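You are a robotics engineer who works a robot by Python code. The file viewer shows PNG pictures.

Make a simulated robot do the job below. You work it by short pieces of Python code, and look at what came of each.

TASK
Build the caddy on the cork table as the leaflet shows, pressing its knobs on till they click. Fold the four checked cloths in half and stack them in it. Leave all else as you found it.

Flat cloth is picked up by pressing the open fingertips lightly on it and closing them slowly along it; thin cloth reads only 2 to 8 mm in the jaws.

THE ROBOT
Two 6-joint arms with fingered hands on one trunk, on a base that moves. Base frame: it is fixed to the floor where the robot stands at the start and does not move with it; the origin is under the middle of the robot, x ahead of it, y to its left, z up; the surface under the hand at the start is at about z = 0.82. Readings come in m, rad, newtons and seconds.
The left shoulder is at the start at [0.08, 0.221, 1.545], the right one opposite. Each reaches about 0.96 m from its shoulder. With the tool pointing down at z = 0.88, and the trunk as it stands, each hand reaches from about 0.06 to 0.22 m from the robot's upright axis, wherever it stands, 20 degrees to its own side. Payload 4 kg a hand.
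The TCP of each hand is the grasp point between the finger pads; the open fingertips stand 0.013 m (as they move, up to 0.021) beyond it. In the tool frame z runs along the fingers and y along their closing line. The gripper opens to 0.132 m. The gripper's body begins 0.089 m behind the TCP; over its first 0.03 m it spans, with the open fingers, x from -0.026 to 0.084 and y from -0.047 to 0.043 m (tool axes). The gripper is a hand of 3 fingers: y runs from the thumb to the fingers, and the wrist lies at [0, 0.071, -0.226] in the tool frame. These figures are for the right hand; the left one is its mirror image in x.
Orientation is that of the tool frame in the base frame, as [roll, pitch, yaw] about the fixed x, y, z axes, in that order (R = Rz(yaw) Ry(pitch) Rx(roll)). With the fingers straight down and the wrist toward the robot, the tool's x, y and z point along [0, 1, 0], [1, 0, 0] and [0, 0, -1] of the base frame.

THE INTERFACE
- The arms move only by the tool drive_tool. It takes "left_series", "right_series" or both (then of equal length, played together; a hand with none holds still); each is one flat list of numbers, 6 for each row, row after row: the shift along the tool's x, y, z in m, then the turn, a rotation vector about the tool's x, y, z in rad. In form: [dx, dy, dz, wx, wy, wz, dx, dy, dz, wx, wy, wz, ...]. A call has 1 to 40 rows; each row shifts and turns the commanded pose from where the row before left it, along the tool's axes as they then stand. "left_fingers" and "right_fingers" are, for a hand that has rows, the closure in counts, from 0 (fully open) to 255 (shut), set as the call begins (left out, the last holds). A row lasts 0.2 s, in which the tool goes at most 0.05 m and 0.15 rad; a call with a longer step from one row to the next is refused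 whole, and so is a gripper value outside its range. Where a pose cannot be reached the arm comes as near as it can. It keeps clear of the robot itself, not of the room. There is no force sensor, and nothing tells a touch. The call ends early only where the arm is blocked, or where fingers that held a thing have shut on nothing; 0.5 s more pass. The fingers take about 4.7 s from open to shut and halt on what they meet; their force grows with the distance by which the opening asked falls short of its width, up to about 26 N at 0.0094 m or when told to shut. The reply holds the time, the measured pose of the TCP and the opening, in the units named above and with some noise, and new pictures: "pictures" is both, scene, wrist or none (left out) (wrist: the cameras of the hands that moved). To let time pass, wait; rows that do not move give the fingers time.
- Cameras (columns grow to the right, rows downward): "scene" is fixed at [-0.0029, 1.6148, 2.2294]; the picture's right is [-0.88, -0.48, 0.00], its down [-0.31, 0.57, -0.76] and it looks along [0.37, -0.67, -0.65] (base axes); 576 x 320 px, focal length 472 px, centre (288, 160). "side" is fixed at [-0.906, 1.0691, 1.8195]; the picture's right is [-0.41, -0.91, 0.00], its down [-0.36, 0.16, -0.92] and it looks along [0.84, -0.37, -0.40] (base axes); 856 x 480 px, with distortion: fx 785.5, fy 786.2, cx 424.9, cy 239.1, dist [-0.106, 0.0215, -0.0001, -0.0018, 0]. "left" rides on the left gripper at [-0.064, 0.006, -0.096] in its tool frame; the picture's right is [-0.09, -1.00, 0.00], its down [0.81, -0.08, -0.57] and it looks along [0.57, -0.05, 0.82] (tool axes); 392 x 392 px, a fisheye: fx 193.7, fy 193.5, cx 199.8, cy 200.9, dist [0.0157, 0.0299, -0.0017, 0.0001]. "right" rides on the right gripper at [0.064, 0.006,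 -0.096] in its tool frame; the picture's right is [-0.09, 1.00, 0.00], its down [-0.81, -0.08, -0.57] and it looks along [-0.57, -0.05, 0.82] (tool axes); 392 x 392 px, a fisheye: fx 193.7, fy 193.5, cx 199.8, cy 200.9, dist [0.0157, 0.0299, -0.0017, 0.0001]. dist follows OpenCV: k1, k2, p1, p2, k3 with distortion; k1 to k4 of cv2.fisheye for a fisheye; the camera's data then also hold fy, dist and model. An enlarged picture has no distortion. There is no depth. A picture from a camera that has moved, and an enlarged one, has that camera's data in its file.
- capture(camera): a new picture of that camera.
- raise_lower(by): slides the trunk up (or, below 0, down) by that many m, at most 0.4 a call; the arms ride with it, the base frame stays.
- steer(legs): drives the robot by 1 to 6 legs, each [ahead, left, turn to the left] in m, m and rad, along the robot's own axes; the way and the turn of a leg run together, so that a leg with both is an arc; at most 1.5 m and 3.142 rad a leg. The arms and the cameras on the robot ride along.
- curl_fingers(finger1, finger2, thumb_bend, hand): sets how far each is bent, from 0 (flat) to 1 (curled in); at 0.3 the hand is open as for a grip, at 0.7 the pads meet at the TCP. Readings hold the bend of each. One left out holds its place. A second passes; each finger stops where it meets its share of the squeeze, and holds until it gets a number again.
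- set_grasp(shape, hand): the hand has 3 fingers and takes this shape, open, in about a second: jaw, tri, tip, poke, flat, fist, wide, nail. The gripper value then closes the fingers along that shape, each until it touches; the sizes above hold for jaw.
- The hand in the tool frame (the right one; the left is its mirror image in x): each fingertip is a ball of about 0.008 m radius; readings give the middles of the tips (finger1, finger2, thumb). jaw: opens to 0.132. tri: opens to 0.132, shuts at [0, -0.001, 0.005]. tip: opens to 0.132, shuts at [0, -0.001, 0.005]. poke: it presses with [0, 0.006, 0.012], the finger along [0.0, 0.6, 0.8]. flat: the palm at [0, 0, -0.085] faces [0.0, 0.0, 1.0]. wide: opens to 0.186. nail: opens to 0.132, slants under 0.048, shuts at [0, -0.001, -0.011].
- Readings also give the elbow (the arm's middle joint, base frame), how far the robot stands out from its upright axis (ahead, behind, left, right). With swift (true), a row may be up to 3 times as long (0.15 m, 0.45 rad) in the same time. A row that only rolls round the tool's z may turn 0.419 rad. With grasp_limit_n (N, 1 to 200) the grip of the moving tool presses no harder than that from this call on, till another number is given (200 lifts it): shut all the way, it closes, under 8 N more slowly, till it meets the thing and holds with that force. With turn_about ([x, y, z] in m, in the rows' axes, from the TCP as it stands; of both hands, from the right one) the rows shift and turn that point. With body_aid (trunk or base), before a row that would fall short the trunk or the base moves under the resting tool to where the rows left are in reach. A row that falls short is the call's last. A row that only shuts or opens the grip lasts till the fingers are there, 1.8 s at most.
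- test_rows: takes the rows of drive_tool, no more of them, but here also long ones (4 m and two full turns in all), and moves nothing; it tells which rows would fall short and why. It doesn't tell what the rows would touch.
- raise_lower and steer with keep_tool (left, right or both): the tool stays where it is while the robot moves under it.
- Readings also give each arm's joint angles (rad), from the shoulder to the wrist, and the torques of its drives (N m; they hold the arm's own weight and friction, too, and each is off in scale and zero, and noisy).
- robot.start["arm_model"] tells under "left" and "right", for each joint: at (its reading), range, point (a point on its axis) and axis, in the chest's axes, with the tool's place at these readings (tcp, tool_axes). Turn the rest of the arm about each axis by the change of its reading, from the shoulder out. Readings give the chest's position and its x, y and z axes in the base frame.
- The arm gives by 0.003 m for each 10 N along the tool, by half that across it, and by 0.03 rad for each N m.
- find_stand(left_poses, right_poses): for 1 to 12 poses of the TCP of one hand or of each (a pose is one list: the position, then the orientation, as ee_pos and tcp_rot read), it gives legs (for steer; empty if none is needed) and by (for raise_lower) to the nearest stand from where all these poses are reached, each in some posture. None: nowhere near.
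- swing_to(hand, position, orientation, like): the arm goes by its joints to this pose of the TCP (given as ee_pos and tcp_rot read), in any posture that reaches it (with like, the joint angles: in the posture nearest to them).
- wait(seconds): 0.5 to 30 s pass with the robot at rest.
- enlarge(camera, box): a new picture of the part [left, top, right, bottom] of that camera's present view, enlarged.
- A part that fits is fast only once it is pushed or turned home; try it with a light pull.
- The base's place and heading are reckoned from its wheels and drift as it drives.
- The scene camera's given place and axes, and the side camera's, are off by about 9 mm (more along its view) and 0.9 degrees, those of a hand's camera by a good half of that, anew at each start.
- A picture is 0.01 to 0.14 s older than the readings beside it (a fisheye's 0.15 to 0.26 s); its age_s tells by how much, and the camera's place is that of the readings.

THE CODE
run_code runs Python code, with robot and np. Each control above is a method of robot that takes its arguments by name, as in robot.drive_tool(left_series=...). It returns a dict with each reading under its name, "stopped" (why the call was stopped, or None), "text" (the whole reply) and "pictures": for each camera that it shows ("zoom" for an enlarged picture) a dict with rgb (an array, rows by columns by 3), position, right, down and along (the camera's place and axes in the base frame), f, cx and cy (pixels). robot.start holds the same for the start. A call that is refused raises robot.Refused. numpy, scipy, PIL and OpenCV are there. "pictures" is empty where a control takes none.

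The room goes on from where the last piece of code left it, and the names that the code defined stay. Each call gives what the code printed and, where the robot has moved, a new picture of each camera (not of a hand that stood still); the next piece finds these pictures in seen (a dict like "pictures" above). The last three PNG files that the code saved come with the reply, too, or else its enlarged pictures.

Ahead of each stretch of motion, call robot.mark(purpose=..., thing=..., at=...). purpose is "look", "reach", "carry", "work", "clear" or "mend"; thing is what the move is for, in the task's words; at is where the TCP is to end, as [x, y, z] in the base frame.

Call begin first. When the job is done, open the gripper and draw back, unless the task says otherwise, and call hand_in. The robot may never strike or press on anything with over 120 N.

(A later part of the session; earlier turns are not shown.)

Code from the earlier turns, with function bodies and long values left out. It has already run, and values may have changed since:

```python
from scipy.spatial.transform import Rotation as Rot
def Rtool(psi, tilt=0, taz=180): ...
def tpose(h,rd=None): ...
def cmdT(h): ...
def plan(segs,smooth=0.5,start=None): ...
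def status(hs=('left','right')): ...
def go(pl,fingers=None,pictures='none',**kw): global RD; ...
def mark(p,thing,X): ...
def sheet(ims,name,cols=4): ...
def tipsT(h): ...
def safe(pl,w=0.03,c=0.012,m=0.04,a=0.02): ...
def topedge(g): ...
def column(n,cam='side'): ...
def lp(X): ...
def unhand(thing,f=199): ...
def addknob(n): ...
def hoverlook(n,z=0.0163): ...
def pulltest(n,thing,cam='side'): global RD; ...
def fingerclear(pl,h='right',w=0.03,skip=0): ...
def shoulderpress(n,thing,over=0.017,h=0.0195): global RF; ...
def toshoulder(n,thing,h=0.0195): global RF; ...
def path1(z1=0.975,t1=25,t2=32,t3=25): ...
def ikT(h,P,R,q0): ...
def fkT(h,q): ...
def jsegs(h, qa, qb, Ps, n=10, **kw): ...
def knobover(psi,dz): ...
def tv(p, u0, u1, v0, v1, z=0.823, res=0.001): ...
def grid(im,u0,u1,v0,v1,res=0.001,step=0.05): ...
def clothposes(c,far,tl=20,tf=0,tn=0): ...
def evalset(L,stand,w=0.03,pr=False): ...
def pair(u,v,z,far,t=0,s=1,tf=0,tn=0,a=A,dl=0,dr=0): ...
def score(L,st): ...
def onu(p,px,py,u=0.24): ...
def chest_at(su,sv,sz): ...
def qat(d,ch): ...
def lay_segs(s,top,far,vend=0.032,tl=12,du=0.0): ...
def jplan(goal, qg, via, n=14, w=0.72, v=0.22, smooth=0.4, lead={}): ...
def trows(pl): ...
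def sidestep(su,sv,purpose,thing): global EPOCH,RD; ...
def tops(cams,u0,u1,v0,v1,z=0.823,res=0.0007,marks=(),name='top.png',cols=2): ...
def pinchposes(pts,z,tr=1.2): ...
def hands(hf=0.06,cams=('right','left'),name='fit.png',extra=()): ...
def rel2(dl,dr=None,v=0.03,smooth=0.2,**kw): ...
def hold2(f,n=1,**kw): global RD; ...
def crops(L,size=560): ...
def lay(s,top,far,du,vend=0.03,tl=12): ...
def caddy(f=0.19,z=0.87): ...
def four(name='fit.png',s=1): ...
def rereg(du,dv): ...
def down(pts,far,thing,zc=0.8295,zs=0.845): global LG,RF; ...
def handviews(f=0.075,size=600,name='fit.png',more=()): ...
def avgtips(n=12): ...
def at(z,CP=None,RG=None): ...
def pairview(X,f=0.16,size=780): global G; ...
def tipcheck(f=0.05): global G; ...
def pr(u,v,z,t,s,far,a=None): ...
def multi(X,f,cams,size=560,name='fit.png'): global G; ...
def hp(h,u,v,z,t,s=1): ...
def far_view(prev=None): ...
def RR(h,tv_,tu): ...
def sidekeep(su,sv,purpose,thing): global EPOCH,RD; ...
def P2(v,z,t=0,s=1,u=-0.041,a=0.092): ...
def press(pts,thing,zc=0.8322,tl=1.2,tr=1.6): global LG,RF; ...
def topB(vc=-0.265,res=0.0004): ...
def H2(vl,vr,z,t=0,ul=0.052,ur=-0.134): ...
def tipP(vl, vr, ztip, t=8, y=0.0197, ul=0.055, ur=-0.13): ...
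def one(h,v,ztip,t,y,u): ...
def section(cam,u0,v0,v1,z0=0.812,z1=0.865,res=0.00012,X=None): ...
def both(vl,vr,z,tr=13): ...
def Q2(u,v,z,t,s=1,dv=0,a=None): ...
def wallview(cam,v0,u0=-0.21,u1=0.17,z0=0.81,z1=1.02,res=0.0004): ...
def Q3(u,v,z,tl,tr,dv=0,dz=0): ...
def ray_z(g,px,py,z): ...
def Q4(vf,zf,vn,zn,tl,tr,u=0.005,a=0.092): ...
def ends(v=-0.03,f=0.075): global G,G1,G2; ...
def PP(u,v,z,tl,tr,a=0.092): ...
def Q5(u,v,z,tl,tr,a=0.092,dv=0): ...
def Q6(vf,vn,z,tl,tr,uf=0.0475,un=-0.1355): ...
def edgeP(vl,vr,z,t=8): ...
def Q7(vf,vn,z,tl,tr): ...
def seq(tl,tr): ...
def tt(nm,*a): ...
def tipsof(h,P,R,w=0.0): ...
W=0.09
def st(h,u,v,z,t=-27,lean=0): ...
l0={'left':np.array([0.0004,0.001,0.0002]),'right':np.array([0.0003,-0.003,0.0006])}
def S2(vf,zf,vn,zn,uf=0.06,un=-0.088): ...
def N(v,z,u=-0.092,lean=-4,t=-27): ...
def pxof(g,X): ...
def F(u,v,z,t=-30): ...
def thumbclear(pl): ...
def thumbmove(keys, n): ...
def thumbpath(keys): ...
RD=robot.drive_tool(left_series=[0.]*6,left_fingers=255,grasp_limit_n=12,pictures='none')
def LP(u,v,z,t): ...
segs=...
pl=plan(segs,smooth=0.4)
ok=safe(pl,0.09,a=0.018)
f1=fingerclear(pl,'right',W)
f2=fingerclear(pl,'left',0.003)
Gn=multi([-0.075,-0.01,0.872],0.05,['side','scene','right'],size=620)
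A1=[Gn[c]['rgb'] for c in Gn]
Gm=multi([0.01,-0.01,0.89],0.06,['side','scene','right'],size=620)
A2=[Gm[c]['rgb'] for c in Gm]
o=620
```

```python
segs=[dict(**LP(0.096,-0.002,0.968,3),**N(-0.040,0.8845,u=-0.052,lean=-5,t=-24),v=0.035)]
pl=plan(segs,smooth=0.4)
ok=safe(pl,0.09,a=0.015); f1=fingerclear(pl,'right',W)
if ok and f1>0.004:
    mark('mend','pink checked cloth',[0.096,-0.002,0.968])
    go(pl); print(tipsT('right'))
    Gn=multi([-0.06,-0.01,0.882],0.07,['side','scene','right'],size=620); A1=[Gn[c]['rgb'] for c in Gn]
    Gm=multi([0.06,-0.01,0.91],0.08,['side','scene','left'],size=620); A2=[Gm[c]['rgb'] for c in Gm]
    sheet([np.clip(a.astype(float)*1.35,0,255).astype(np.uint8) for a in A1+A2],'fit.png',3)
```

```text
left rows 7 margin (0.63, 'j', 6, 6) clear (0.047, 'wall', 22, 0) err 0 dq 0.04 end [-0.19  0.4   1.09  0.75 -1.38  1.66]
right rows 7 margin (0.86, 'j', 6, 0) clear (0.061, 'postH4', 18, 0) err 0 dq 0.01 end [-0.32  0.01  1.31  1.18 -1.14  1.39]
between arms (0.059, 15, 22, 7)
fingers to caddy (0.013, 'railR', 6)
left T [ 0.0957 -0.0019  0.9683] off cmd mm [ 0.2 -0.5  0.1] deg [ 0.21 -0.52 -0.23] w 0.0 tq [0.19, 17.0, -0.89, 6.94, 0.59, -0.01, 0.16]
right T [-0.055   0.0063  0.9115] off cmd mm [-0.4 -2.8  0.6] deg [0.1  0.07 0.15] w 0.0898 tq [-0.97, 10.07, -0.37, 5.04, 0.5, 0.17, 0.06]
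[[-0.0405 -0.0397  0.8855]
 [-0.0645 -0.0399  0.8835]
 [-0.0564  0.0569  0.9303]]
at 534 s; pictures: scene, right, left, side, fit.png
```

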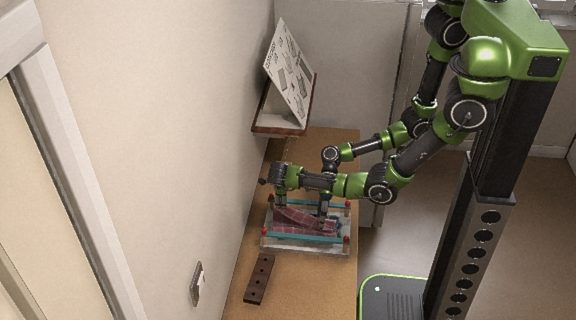

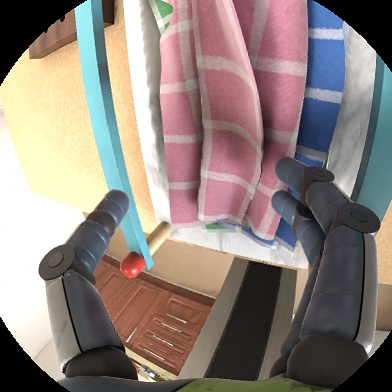

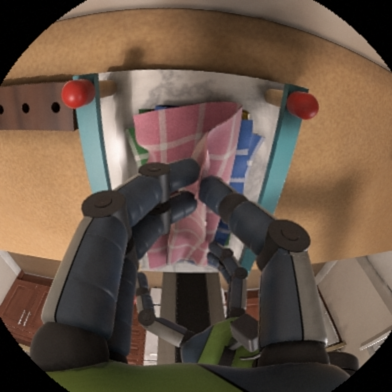

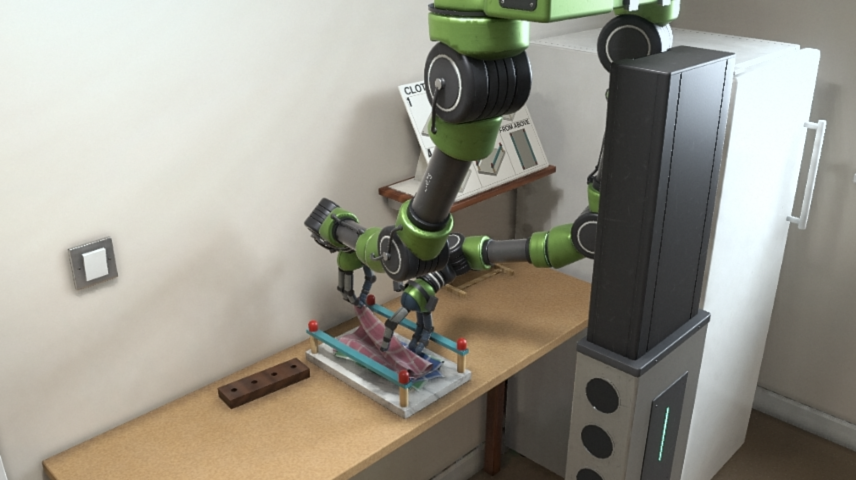

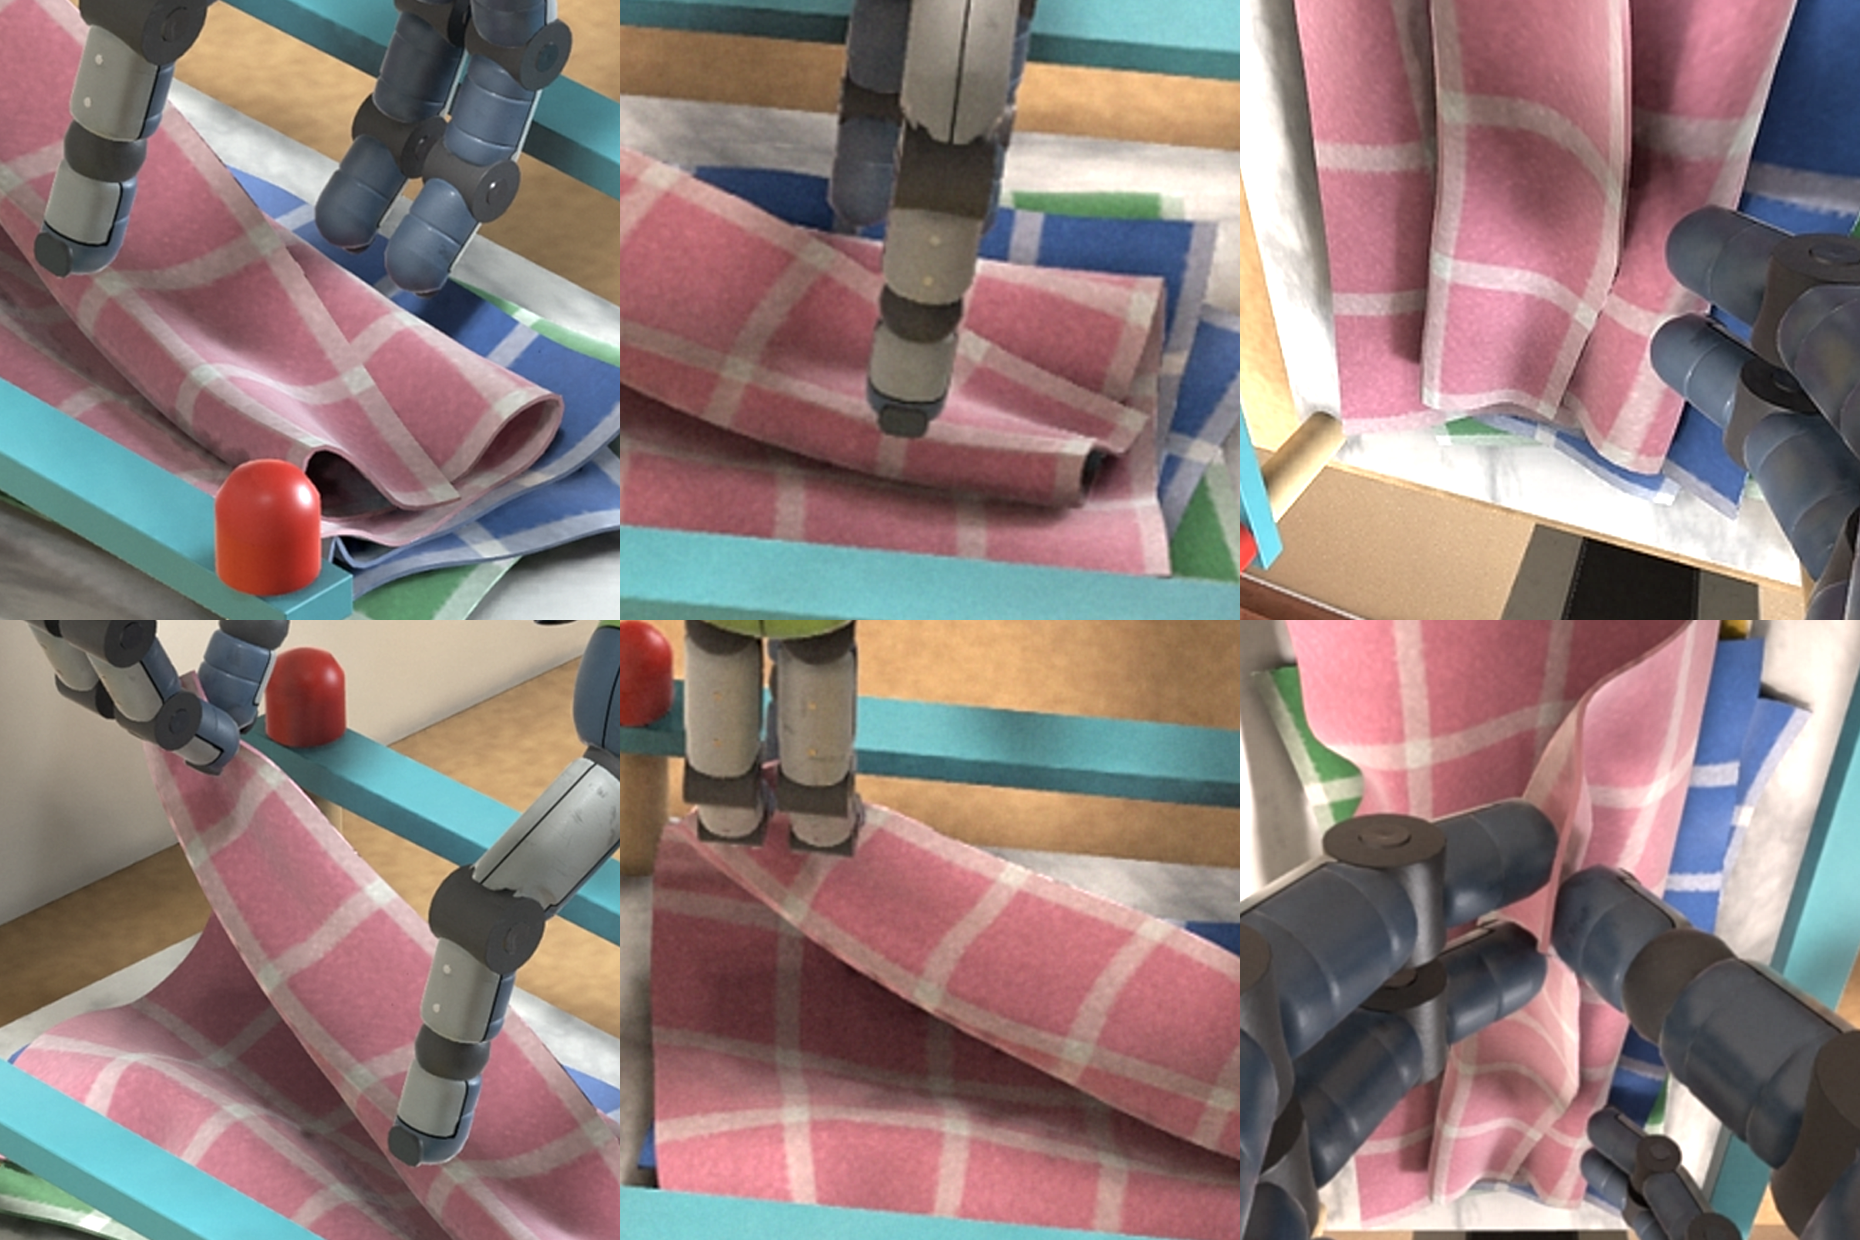

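```python
G=Gn
tt('near corner',('side',459,498),('scene',1149,413),('right',1551,418))
tt('edge l5',('side',358,372),('scene',975,345),('right',1595,312))
tt('edge l4',('side',270,235),('scene',820,252),('right',1620,180))
tt('edge l3',('side',170,115),('scene',662,172))
tt('s3 l5',('side',405,325),('right',1662,322))
tt('s3 edge',('side',520,395),('scene',1145,292),('right',1632,468))
tt('s5 l5',('side',205,375),('right',1440,265))
tt('s5 edge',('side',305,450),('scene',1092,442),('right',1430,405))
tt('s5 l4',('side',100,293),('scene',742,372),('right',1450,108))
tt('bottom near corner',('scene',1168,575),('right',1340,433))
G=Gm; o=620
tt('edge l2',('side',380,890-o),('scene',1015,875-o))
tt('edge l1',('side',270,780-o),('scene',860,815-o))
tt('bottom s1 l1',('side',120,1062-o),('scene',795,1112-o),('left',1415,748-o))
```

```text
near corner            [-0.1105 -0.0066  0.8571] [0.0003, 0.001, 0.0008]
edge l5                [-0.0689 -0.017   0.865 ] [0.0012, 0.0017, 0.001]
edge l4                [-0.0322 -0.0234  0.8833] [0.0011, 0.0016, 0.0024]
edge l3                [ 0.0031 -0.0276  0.8998] [0.0005, 0.0005]
s3 l5                  [-0.066  -0.0338  0.8698] [0.0005, 0.0005]
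s3 edge                [-0.1079 -0.0306  0.8722] [0.0014, 0.0, 0.0014]
s5 l5                  [-0.0551  0.019   0.8759] [0.0005, 0.0005]
s5 edge                [-0.097   0.0246  0.879 ] [0.0027, 0.0024, 0.0008]
s5 l4                  [-0.0182  0.0136  0.8798] [0.0017, 0.0018, 0.0006]
bottom near corner     [-0.1169  0.0576  0.8781] [0.0002, 0.0002]
edge l2                [ 0.0388 -0.0155  0.9278] [0.0001, 0.0001]
edge l1                [ 0.0788 -0.0147  0.9451] [0.0002, 0.0002]
bottom s1 l1           [0.0923 0.0267 0.8741] [0.0015, 0.0024, 0.0011]
at 534 s; pictures: none, as the robot has not moved
```

```python
segs=[dict(**N(-0.042,0.883,u=-0.017,lean=-7,t=-24),v=0.04),dict(**N(-0.018,0.884,u=-0.017,lean=-7,t=-24),v=0.03),dict(**N(0.002,0.888,u=-0.022,lean=-7,t=-24),v=0.03)]
pl=plan(segs,smooth=0.25)
ok=safe(pl,0.09,a=0.015); f1=fingerclear(pl,'right',W)
if ok and f1>0.004:
    mark('mend','pink checked cloth',pl['right'][-1][0])
    go(pl); print(tipsT('right'))
    Gn=multi([-0.05,0.005,0.885],0.075,['side','scene','right'],size=620)
    sheet([np.clip(Gn[c]['rgb'].astype(float)*1.3,0,255).astype(np.uint8) for c in Gn],'fit.png',3)
```

```text
right rows 14 margin (0.86, 'j', 6, 2) clear (0.056, 'shelf', 29, 5) err 0 dq 0.02 end [-0.4   0.11  1.2   1.2  -1.05  1.38]
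between arms (0.023, 15, 22, 6)
fingers to caddy (0.011, 'railR', 4)
right T [-0.0255  0.0478  0.9153] off cmd mm [ 0.1 -3.2  1. ] deg [-0.02 -0.05  0.14] w 0.0898 tq [-1.53, 12.12, -0.24, 5.11, 0.64, 0.28, 0.04]
[[-0.0101  0.0018  0.8899]
 [-0.034   0.0016  0.887 ]
 [-0.0275  0.0985  0.9339]]
at 537 s; pictures: scene, right, side, fit.png
```

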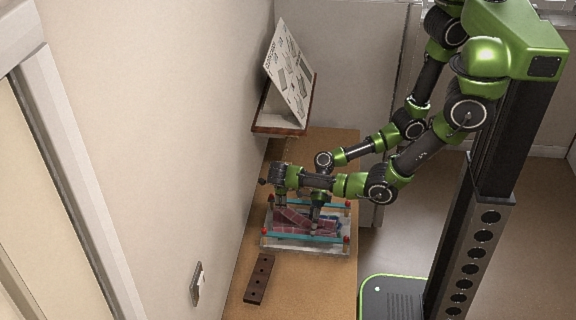

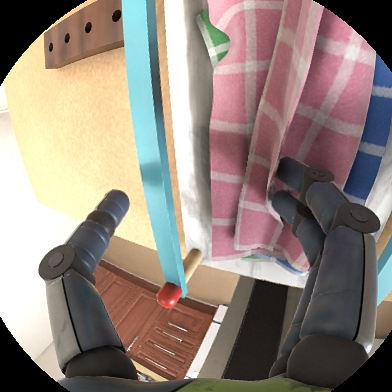

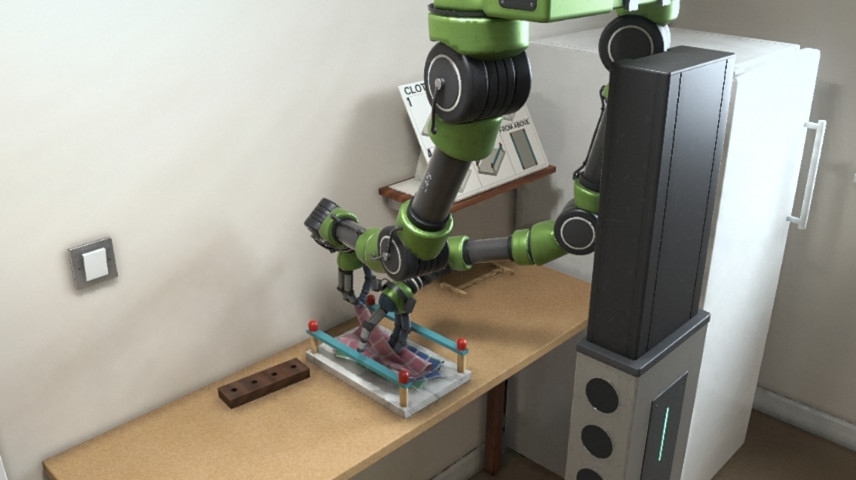

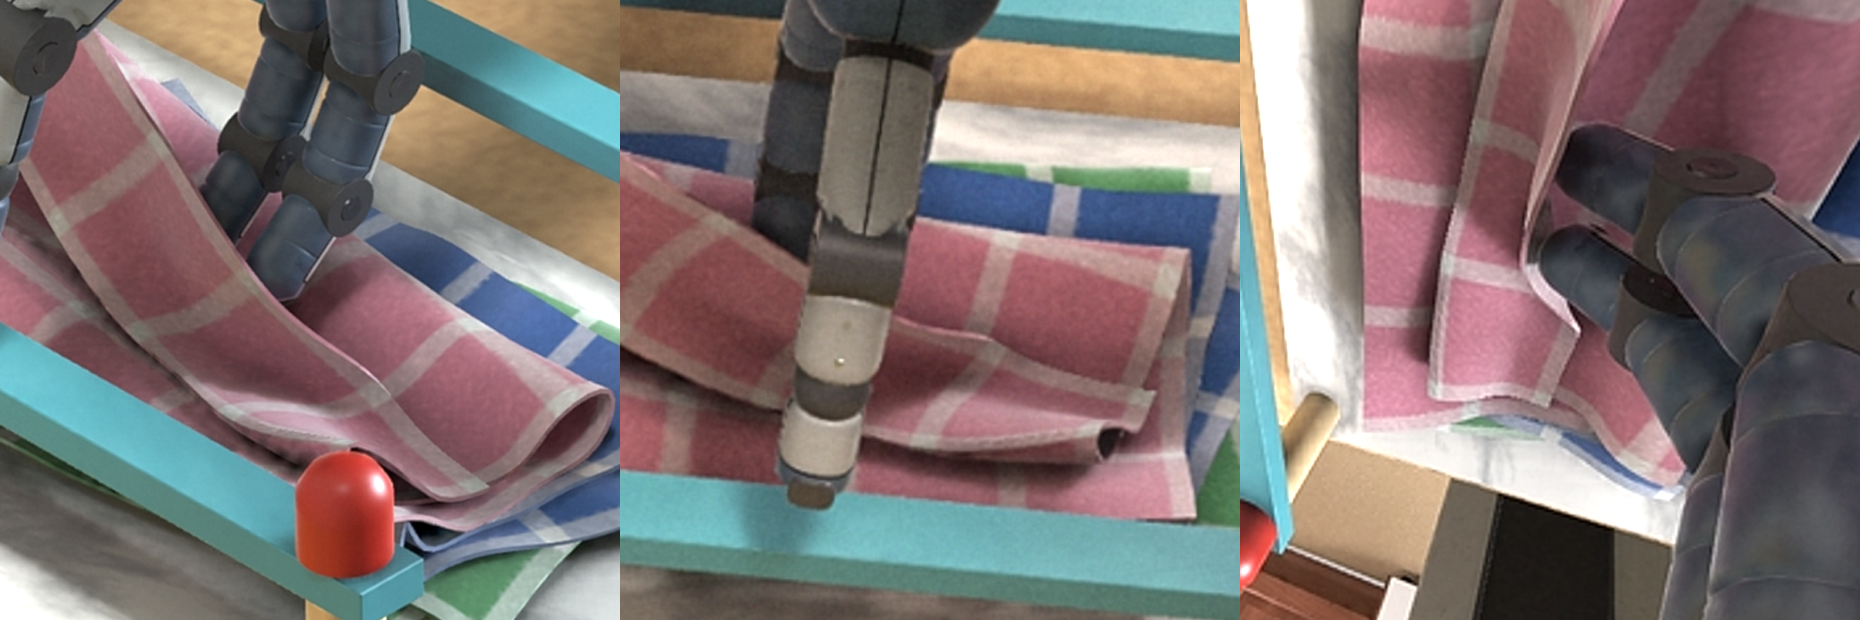

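```python
G=Gn
tt('near corner',('side',488,490),('scene',1156,393),('right',1549,405))
tt('edge l5',('side',385,390),('scene',993,340),('right',1578,330))
tt('edge l4',('side',252,275),('right',1525,262))
tt('edge l3',('side',165,145),('scene',678,205))
tt('s5 l5',('side',228,410),('scene',915,440),('right',1440,265))
tt('s5 l4',('side',140,328),('right',1480,128))
tt('s5 edge',('side',355,445),('scene',1100,428),('right',1436,393))
tt('s3 l5',('side',470,325),('scene',1005,243))
tt('s3 edge',('side',585,385),('scene',1178,255),('right',1650,470))
```

```text
near corner            [-0.1055 -0.0001  0.8566] [0.0001, 0.0005, 0.0005]
edge l5                [-0.0663 -0.0035  0.8664] [0.0008, 0.0011, 0.0006]
edge l4                [-0.0353  0.0112  0.891 ] [0.0008, 0.0008]
edge l3                [ 0.013  -0.0069  0.9004] [0.0005, 0.0005]
s5 l5                  [-0.0503  0.0345  0.871 ] [0.0013, 0.0013, 0.0009]
s5 l4                  [-0.0111  0.0265  0.8724] [0.001, 0.001]
s5 edge                [-0.0926  0.0322  0.8784] [0.0005, 0.0006, 0.001]
s3 l5                  [-0.0662 -0.0333  0.8702] [0.0004, 0.0004]
s3 edge                [-0.1078 -0.0302  0.8726] [0.0008, 0.0015, 0.0023]
at 537 s; pictures: none, as the robot has not moved
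```

```python
segs=[dict(**N(-0.003,0.8785,u=-0.022,lean=-8,t=-25),v=0.03),dict(**N(0.012,0.8775,u=-0.026,lean=-8,t=-26),v=0.03),dict(**N(0.015,0.8765,u=-0.054,lean=-8,t=-26),v=0.025)]
pl=plan(segs,smooth=0.25)
ok=safe(pl,0.09,a=0.015); f1=fingerclear(pl,'right',W)
if ok and f1>0.004:
    mark('mend','pink checked cloth',pl['right'][-1][0])
    go(pl); print(tipsT('right'))
    Gn=multi([-0.06,0.015,0.882],0.07,['side','scene','right'],size=620)
    sheet([np.clip(Gn[c]['rgb'].astype(float)*1.3,0,255).astype(np.uint8) for c in Gn],'fit.png',3)
```

```text
right rows 12 margin (0.96, 'j', 6, 0) clear (0.08, 'railR', 18, 3) err 0 dq 0.04 end [-0.45  0.04  1.23  1.26 -0.99  1.32]
between arms (0.026, 2, 22, 0)
fingers to caddy (0.011, 'railL', 3)
right T [-0.0587  0.0595  0.9051] off cmd mm [-0.5 -3.6  0.8] deg [-0.18 -0.31 -0.06] w 0.0898 tq [-1.31, 9.74, -0.32, 5.55, 0.51, 0.12, 0.12]
[[-0.0427  0.0143  0.8786]
 [-0.0665  0.0142  0.8752]
 [-0.0613  0.1096  0.9253]]
at 540 s; pictures: scene, right, side, fit.png
```

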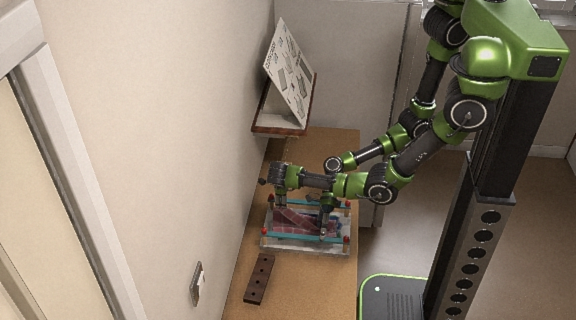

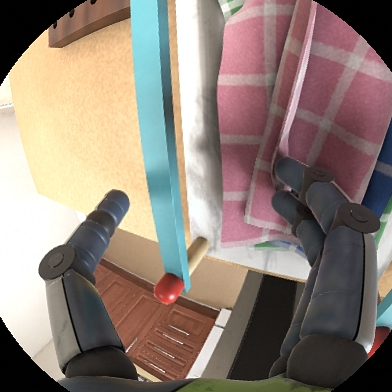

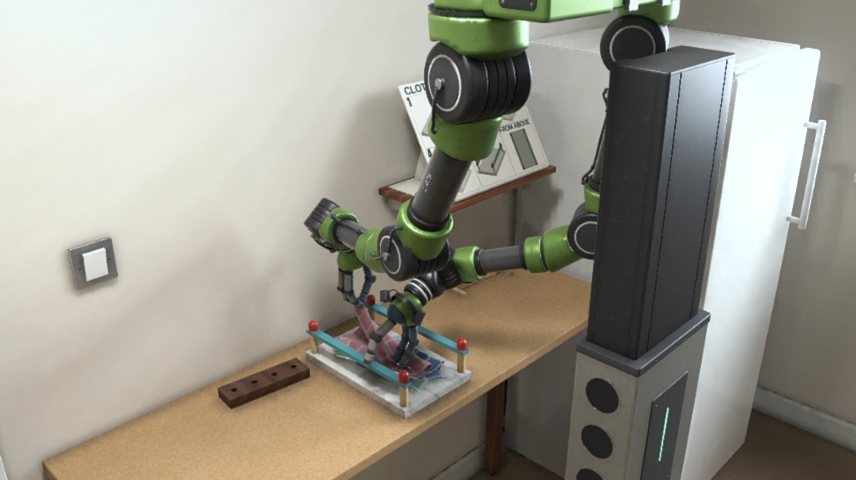

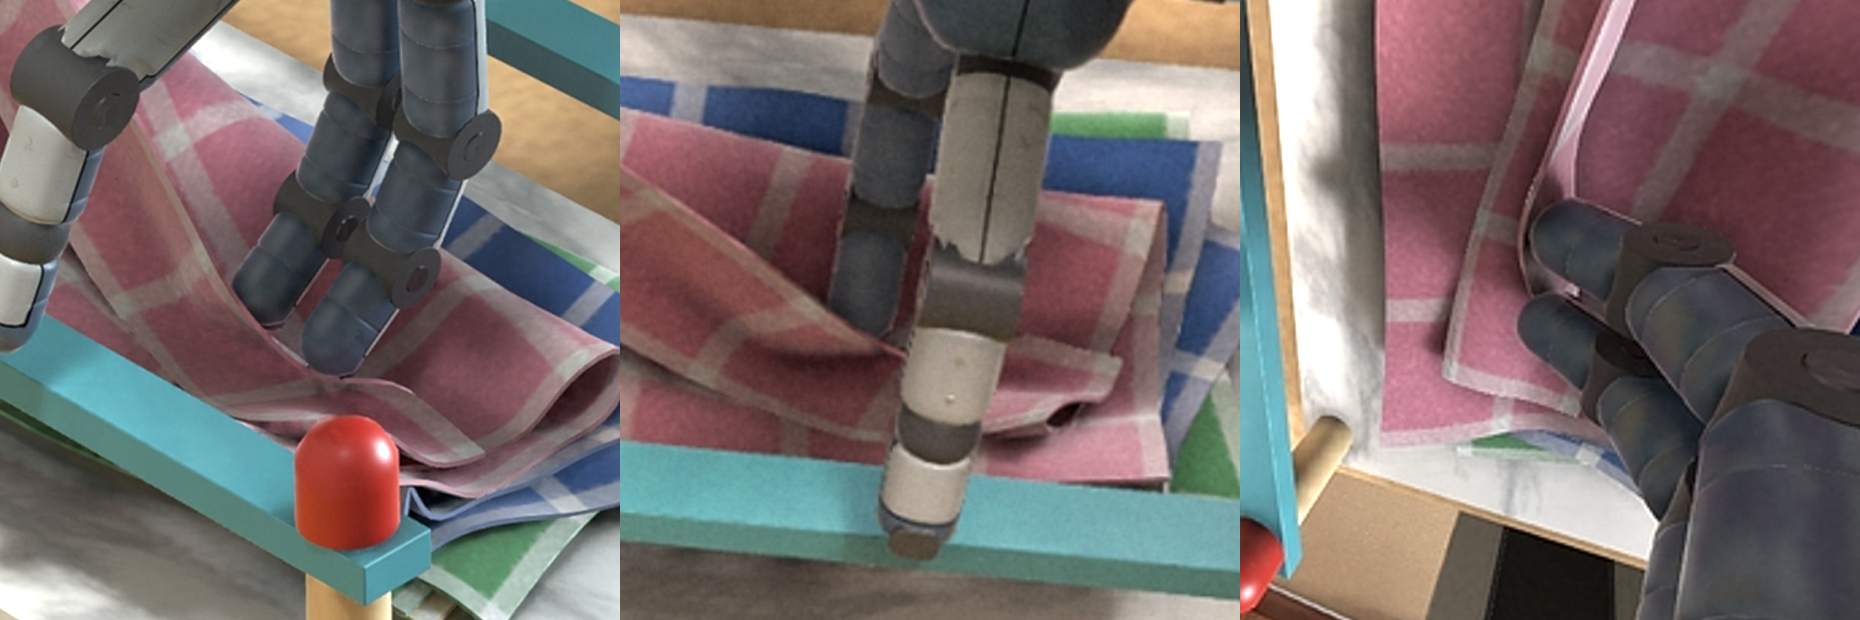

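```python
segs=[dict(**N(-0.002,0.880,u=-0.036,lean=-8,t=-26),v=0.035),dict(**N(-0.016,0.8765,u=-0.024,lean=-9,t=-27),v=0.03)]
pl=plan(segs,smooth=0.25)
ok=safe(pl,0.09,a=0.015); f1=fingerclear(pl,'right',W)
if ok and f1>0.004:
    mark('mend','pink checked cloth',pl['right'][-1][0])
    go(pl); print(tipsT('right'))
    Gn=multi([-0.05,0.005,0.88],0.065,['side','scene','right'],size=620)
    sheet([np.clip(Gn[c]['rgb'].astype(float)*1.3,0,255).astype(np.uint8) for c in Gn],'fit.png',3)
```

```text
right rows 8 margin (0.92, 'j', 6, 8) clear (0.067, 'railR', 18, 8) err 0 dq 0.02 end [-0.34  0.08  1.18  1.28 -1.09  1.24]
between arms (0.037, 14, 22, 8)
fingers to caddy (0.012, 'railL', 8)
right T [-0.0285  0.0287  0.9066] off cmd mm [ 0.4 -2.9  1.6] deg [ 0.08  0.06 -0.13] w 0.0898 tq [-1.12, 10.7, -0.35, 4.87, 0.53, 0.13, 0.02]
[[-0.0121 -0.0159  0.8793]
 [-0.0359 -0.016   0.8756]
 [-0.0314  0.0783  0.9278]]
at 542 s; pictures: scene, right, side, fit.png
```

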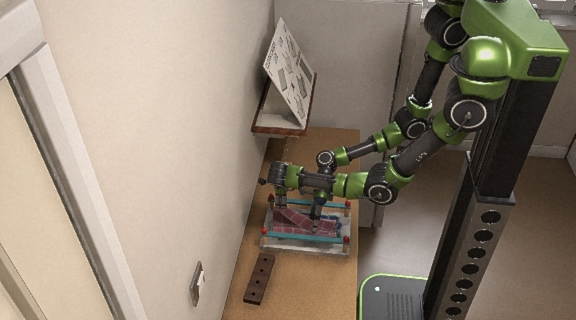

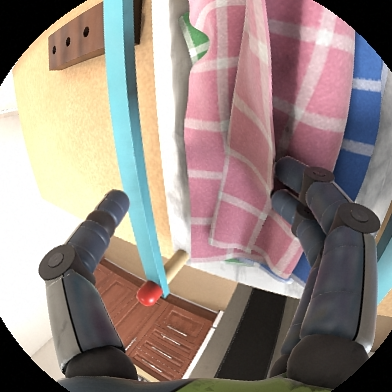

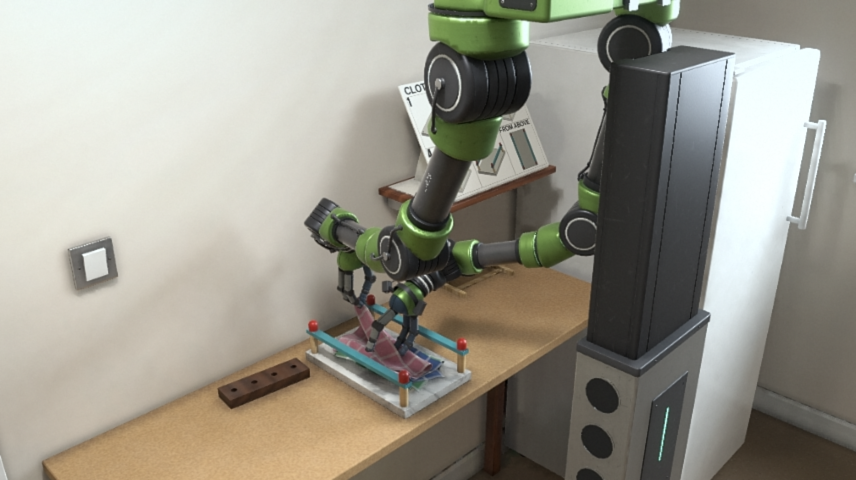

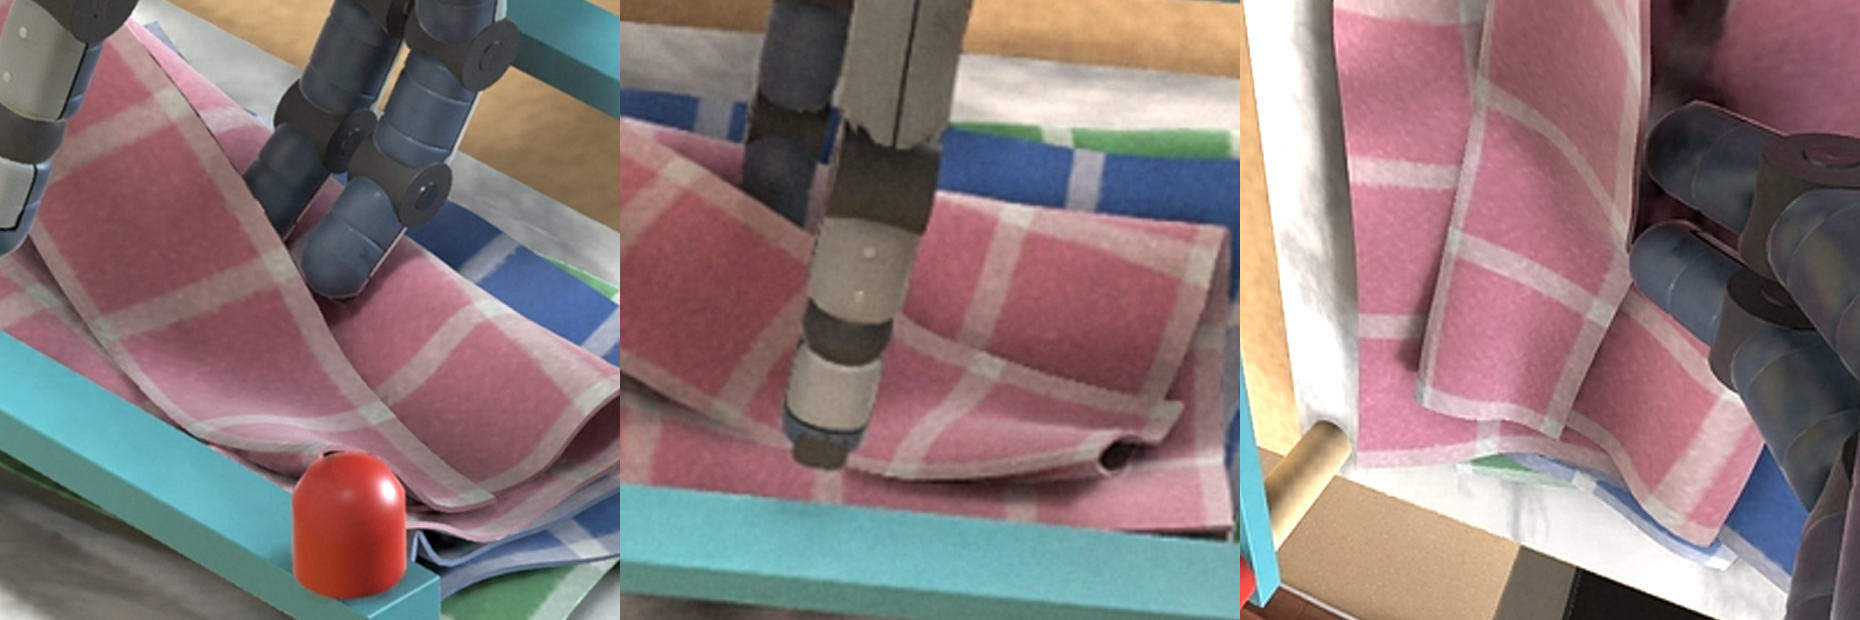

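```python
G=Gn
tt('near corner',('side',494,497),('scene',1182,404),('right',1563,436))
tt('edge l5',('side',382,408),('scene',992,358),('right',1607,316))
tt('edge l4',('side',283,262),('right',1628,232))
tt('edge l3',('side',180,100),('scene',682,163))
tt('s5 l5',('side',205,430),('scene',900,475),('right',1455,240))
tt('s5 l4',('side',102,335),('scene',730,405),('right',1482,88))
tt('s5 edge',('side',335,455),('scene',1105,440),('right',1424,396))
tt('s3 l5',('side',480,305),('scene',1015,220),('right',1735,398))
tt('s3 edge',('scene',1200,250),('right',1668,518))
tt('bottom corner',('scene',1230,527),('right',1358,468))
```

```text
near corner            [-0.1034  0.0034  0.8569] [0.0007, 0.0007, 0.0005]
edge l5                [-0.0627 -0.0038  0.8572] [0.0004, 0.0006, 0.0004]
edge l4                [-0.0302 -0.0072  0.8779] [0.0006, 0.0006]
edge l3                [ 0.0043 -0.0095  0.9022] [0.0001, 0.0001]
s5 l5                  [-0.047   0.0337  0.8616] [0.0009, 0.001, 0.0002]
s5 l4                  [-0.0091  0.0261  0.8665] [0.001, 0.0016, 0.0009]
s5 edge                [-0.0878  0.035   0.8763] [0.0008, 0.0018, 0.0017]
s3 l5                  [-0.0656 -0.0313  0.8718] [0.001, 0.0008, 0.0015]
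s3 edge                [-0.1051 -0.026   0.8722] [0.0002, 0.0002]
bottom corner          [-0.1157  0.0557  0.8802] [0.0007, 0.0007]
at 542 s; pictures: none, as the robot has not moved
```

```python
segs=[dict(**N(-0.017,0.875,u=-0.011,lean=-9,t=-27),v=0.03),dict(**N(0.002,0.874,u=-0.011,lean=-9,t=-28),v=0.03),dict(**N(0.014,0.8765,u=-0.015,lean=-9,t=-28),v=0.025)]
pl=plan(segs,smooth=0.25)
ok=safe(pl,0.09,a=0.015); f1=fingerclear(pl,'right',W)
if ok and f1>0.004:
    mark('mend','pink checked cloth',pl['right'][-1][0])
    go(pl); print(tipsT('right'))
    Gn=multi([-0.045,0.015,0.882],0.065,['side','scene','right'],size=620)
    sheet([np.clip(Gn[c]['rgb'].astype(float)*1.3,0,255).astype(np.uint8) for c in Gn],'fit.png',3)
```

```text
right rows 10 margin (0.91, 'j', 6, 3) clear (0.066, 'railR', 18, 2) err 0 dq 0.02 end [-0.4   0.13  1.1   1.32 -1.04  1.22]
between arms (0.02, 2, 22, 10)
fingers to caddy (0.011, 'railL', 3)
right T [-0.0201  0.0579  0.9065] off cmd mm [-0.1 -3.1  0.7] deg [-0.12 -0.05  0.29] w 0.0898 tq [-1.62, 11.54, -0.38, 5.46, 0.61, 0.17, 0.12]
[[-0.0032  0.0139  0.8786]
 [-0.027   0.0136  0.8749]
 [-0.0234  0.1072  0.9284]]
at 545 s; pictures: scene, right, side, fit.png
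```

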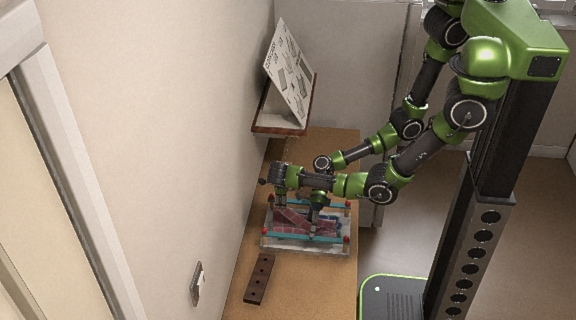

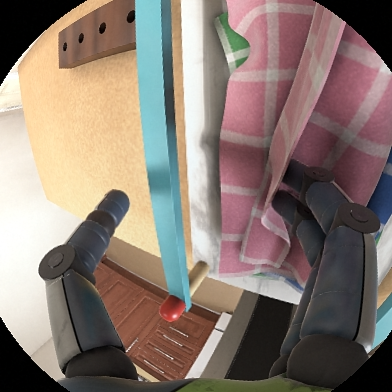

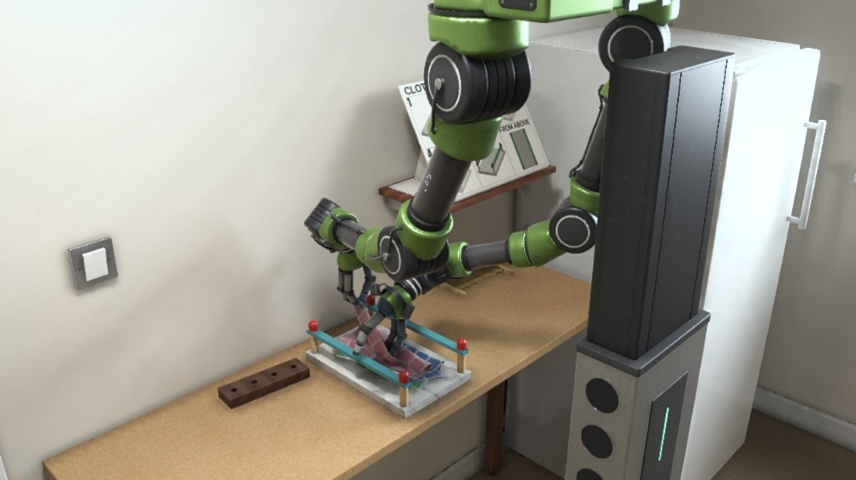

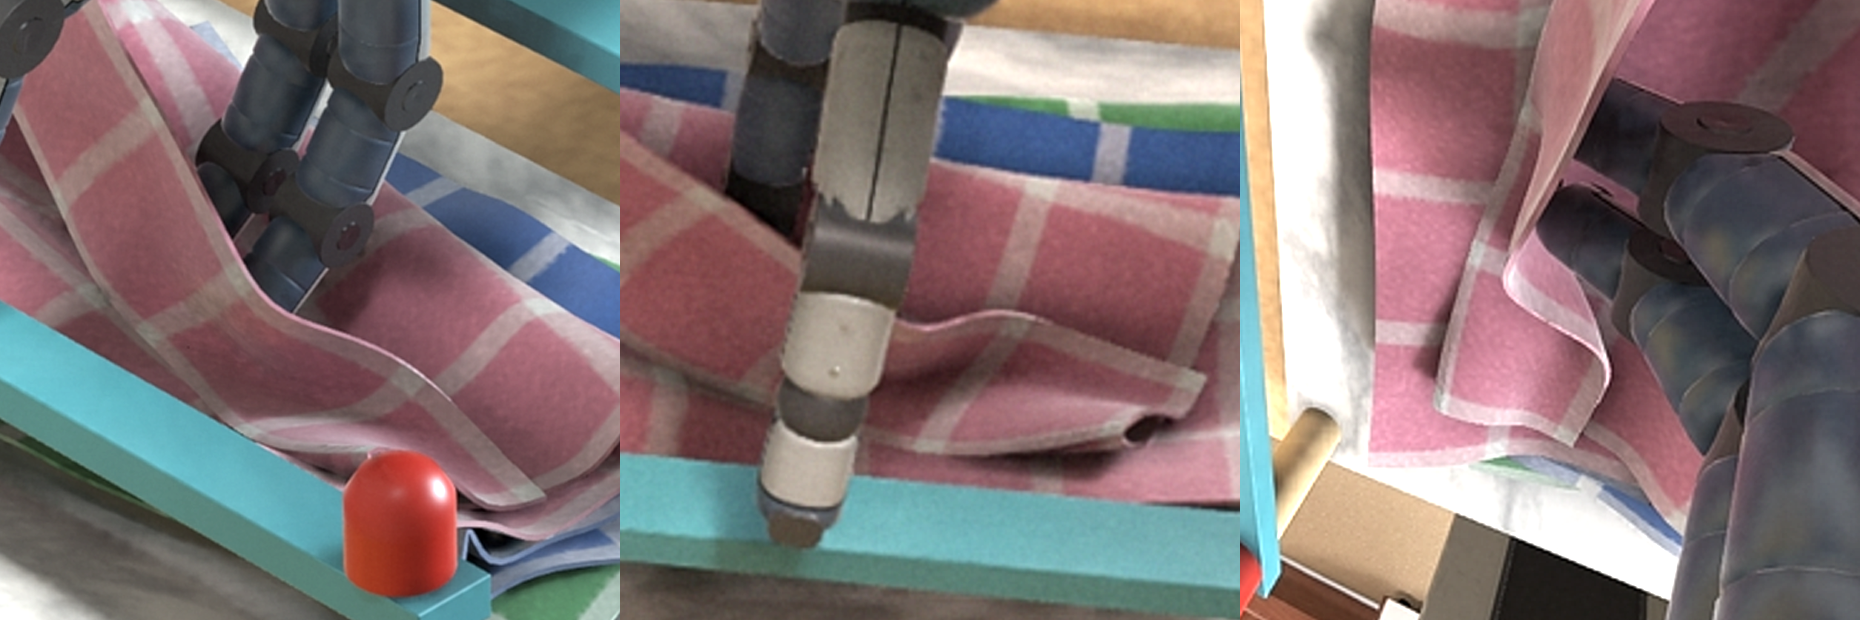

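```python
G=Gn
tt('near corner',('side',545,497),('scene',1205,377),('right',1576,445))
tt('edge l5',('side',440,392),('scene',1018,315),('right',1604,365))
tt('edge l4',('side',248,280),('right',1508,272))
tt('edge l3',('side',157,118),('scene',715,192))
tt('s5 l5',('side',245,432),('scene',925,450),('right',1472,258))
tt('s5 l4',('side',150,335),('scene',760,400))
```

```text
near corner            [-0.1033  0.0034  0.8569] [0.0004, 0.0005, 0.0006]
edge l5                [-0.0659  0.0004  0.8659] [0.0024, 0.003, 0.0018]
edge l4                [-0.0346  0.0233  0.8884] [0.0004, 0.0004]
edge l3                [0.0013 0.014  0.9097] [0.0009, 0.0009]
s5 l5                  [-0.0471  0.0362  0.8629] [0.0002, 0.0009, 0.0009]
s5 l4                  [-0.0111  0.0302  0.8672] [0.0007, 0.0007]
at 545 s; pictures: none, as the robot has not moved
```

```python
segs=[dict(**N(0.015,0.8745,u=-0.021,lean=-9,t=-28),v=0.025),dict(**N(0.017,0.874,u=-0.037,lean=-9,t=-28),v=0.02)]
pl=plan(segs,smooth=0.2)
ok=safe(pl,0.09,a=0.015); f1=fingerclear(pl,'right',W)
if ok and f1>0.004:
    mark('mend','pink checked cloth',pl['right'][-1][0])
    go(pl); print(tipsT('right'))
    Gn=multi([-0.06,0.015,0.878],0.06,['side','scene','right'],size=620)
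    sheet([np.clip(Gn[c]['rgb'].astype(float)*1.3,0,255).astype(np.uint8) for c in Gn],'fit.png',3)
```

```text
right rows 7 margin (0.97, 'j', 6, 0) clear (0.081, 'railR', 18, 2) err 0 dq 0.01 end [-0.43  0.08  1.16  1.32 -1.01  1.24]
between arms (0.02, 2, 22, 0)
fingers to caddy (0.015, 'railL', 1)
right T [-0.042   0.0615  0.9045] off cmd mm [ 0.  -2.6  1.2] deg [-0.01 -0.11  0.25] w 0.0898 tq [-0.78, 10.6, -0.24, 5.43, 0.49, 0.02, 0.12]
[[-0.0251  0.0175  0.8766]
 [-0.0489  0.0172  0.8728]
 [-0.0453  0.1107  0.9265]]
at 547 s; pictures: scene, right, side, fit.png
```

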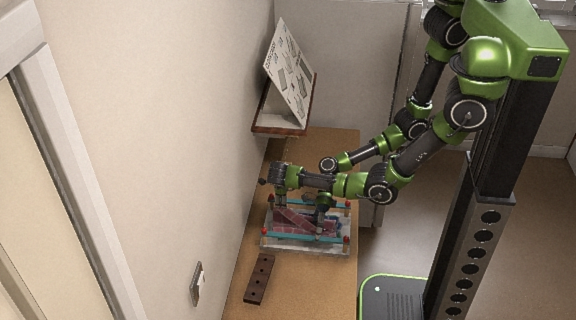

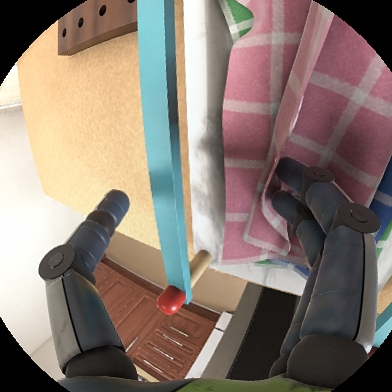

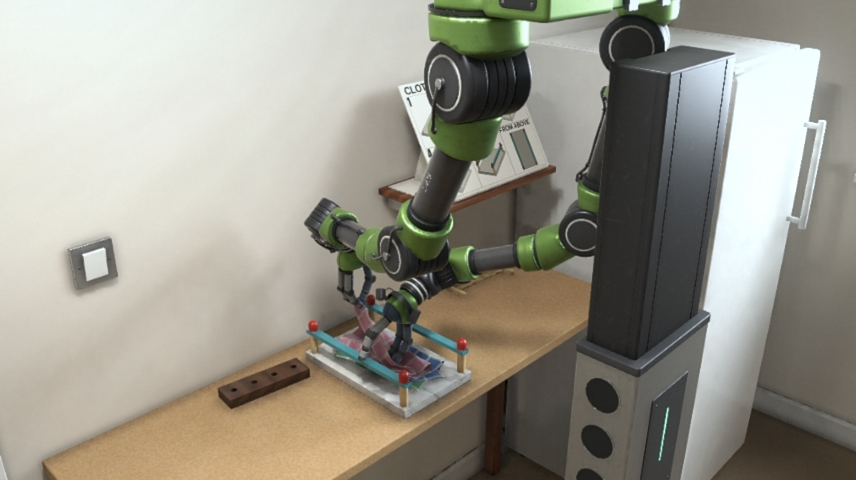

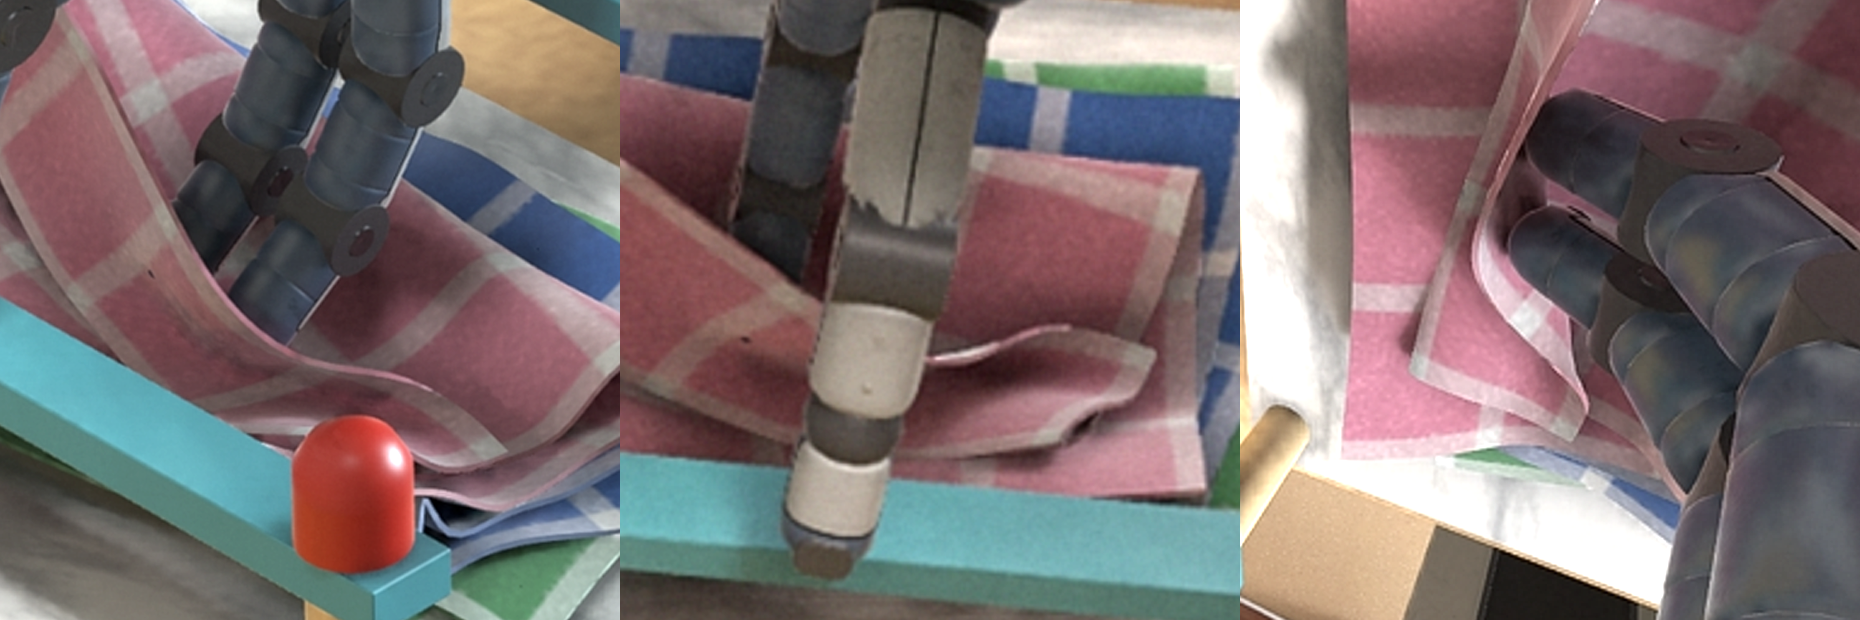

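```python
G=Gn
tt('near corner',('side',510,455),('scene',1156,350),('right',1578,440))
tt('edge l5',('side',322,368),('scene',965,352),('right',1520,328))
tt('edge l4',('side',160,205),('scene',775,262))
tt('edge crest',('side',425,385),('scene',1068,327),('right',1585,400))
tt('s5 l5',('side',212,412),('right',1465,190))
tt('s5 l4',('side',75,300),('scene',672,385))
tt('s5 edge',('scene',1075,420),('right',1420,368))
tt('s3 l5',('side',495,258),('scene',975,165))
```

```text
near corner            [-0.104   0.0037  0.8601] [0.0006, 0.0, 0.0006]
edge l5                [-0.0684  0.02    0.872 ] [0.0009, 0.0012, 0.0009]
edge l4                [-0.0296  0.0239  0.8944] [0.0021, 0.0021]
edge crest             [-0.0855  0.0064  0.8683] [0.0019, 0.0013, 0.0018]
s5 l5                  [-0.0483  0.0348  0.8581] [0.0032, 0.0032]
s5 l4                  [-0.0114  0.0315  0.8671] [0.0008, 0.0008]
s5 edge                [-0.0877  0.0383  0.8745] [0.0024, 0.0024]
s3 l5                  [-0.0659 -0.0298  0.872 ] [0.0002, 0.0002]
at 547 s; pictures: none, as the robot has not moved
```

```python
def fingpath(keys):
    # keys: (row, finger-pair world pos, tilt, lean, opening)
    r=[k[0] for k in keys]; L=[cmdT('right')]; Ws=[keys[0][4]]
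    for i in range(1,r[-1]+1):
        X=np.array([np.interp(i,r,[k[1][j] for k in keys]) for j in range(3)]); t,le,w=[np.interp(i,r,[k[j] for k in keys]) for j in(2,3,4)]
        R=Rot.from_rotvec([0,np.radians(le),0]).as_matrix()@Rtool(-90,t,90); L.append((X-R@np.array([0,w/2+0.008,0.0055])-l0['right'],R)); Ws.append(w)
    return {'right':L},Ws
keys=[(0,[-0.037,0.017,0.874],-28,-9,0.09),(4,[-0.037,0.012,0.875],-32,-8,0.0675),(9,[-0.037,0.011,0.8755],-32,-6,0.0395),(16,[-0.037,0.013,0.8765],-22,-5,0.001)]
pl,Ws=fingpath(keys); fs=[fingerclear({'right':[pl['right'][i]]},'right',Ws[i]) for i in range(0,17,2)]
if safe(pl,0.05,a=0.015) and min(fs)>0.004:
    mark('mend','pink checked cloth',pl['right'][-1][0])
    go(pl,fingers={'right':255},grasp_limit_n=12); print(tipsT('right'),RD['right_fingertips'])
    Gn=multi([-0.05,0.015,0.88],0.06,['side','scene','right'],size=620)
    sheet([np.clip(Gn[c]['rgb'].astype(float)*1.3,0,255).astype(np.uint8) for c in Gn],'fit.png',3)
```

```text
fingers to caddy (0.015, 'railL', 0)
fingers to caddy (0.009, 'railL', 0)
fingers to caddy (0.007, 'railL', 0)
fingers to caddy (0.002, 'railL', 0)
fingers to caddy (0.006, 'railL', 0)
fingers to caddy (0.014, 'railL', 0)
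fingers to caddy (0.019, 'railL', 0)
fingers to caddy (0.023, 'railL', 0)
fingers to caddy (0.028, 'railL', 0)
right rows 16 margin (0.87, 'j', 6, 8) clear (0.051, 'railR', 18, 9) err 0 dq 0.03 end [-0.35  0.09  1.14  1.19 -1.07  1.33]
between arms (0.037, 0, 22, 16)
at 547 s; pictures: none, as the robot has not moved
```

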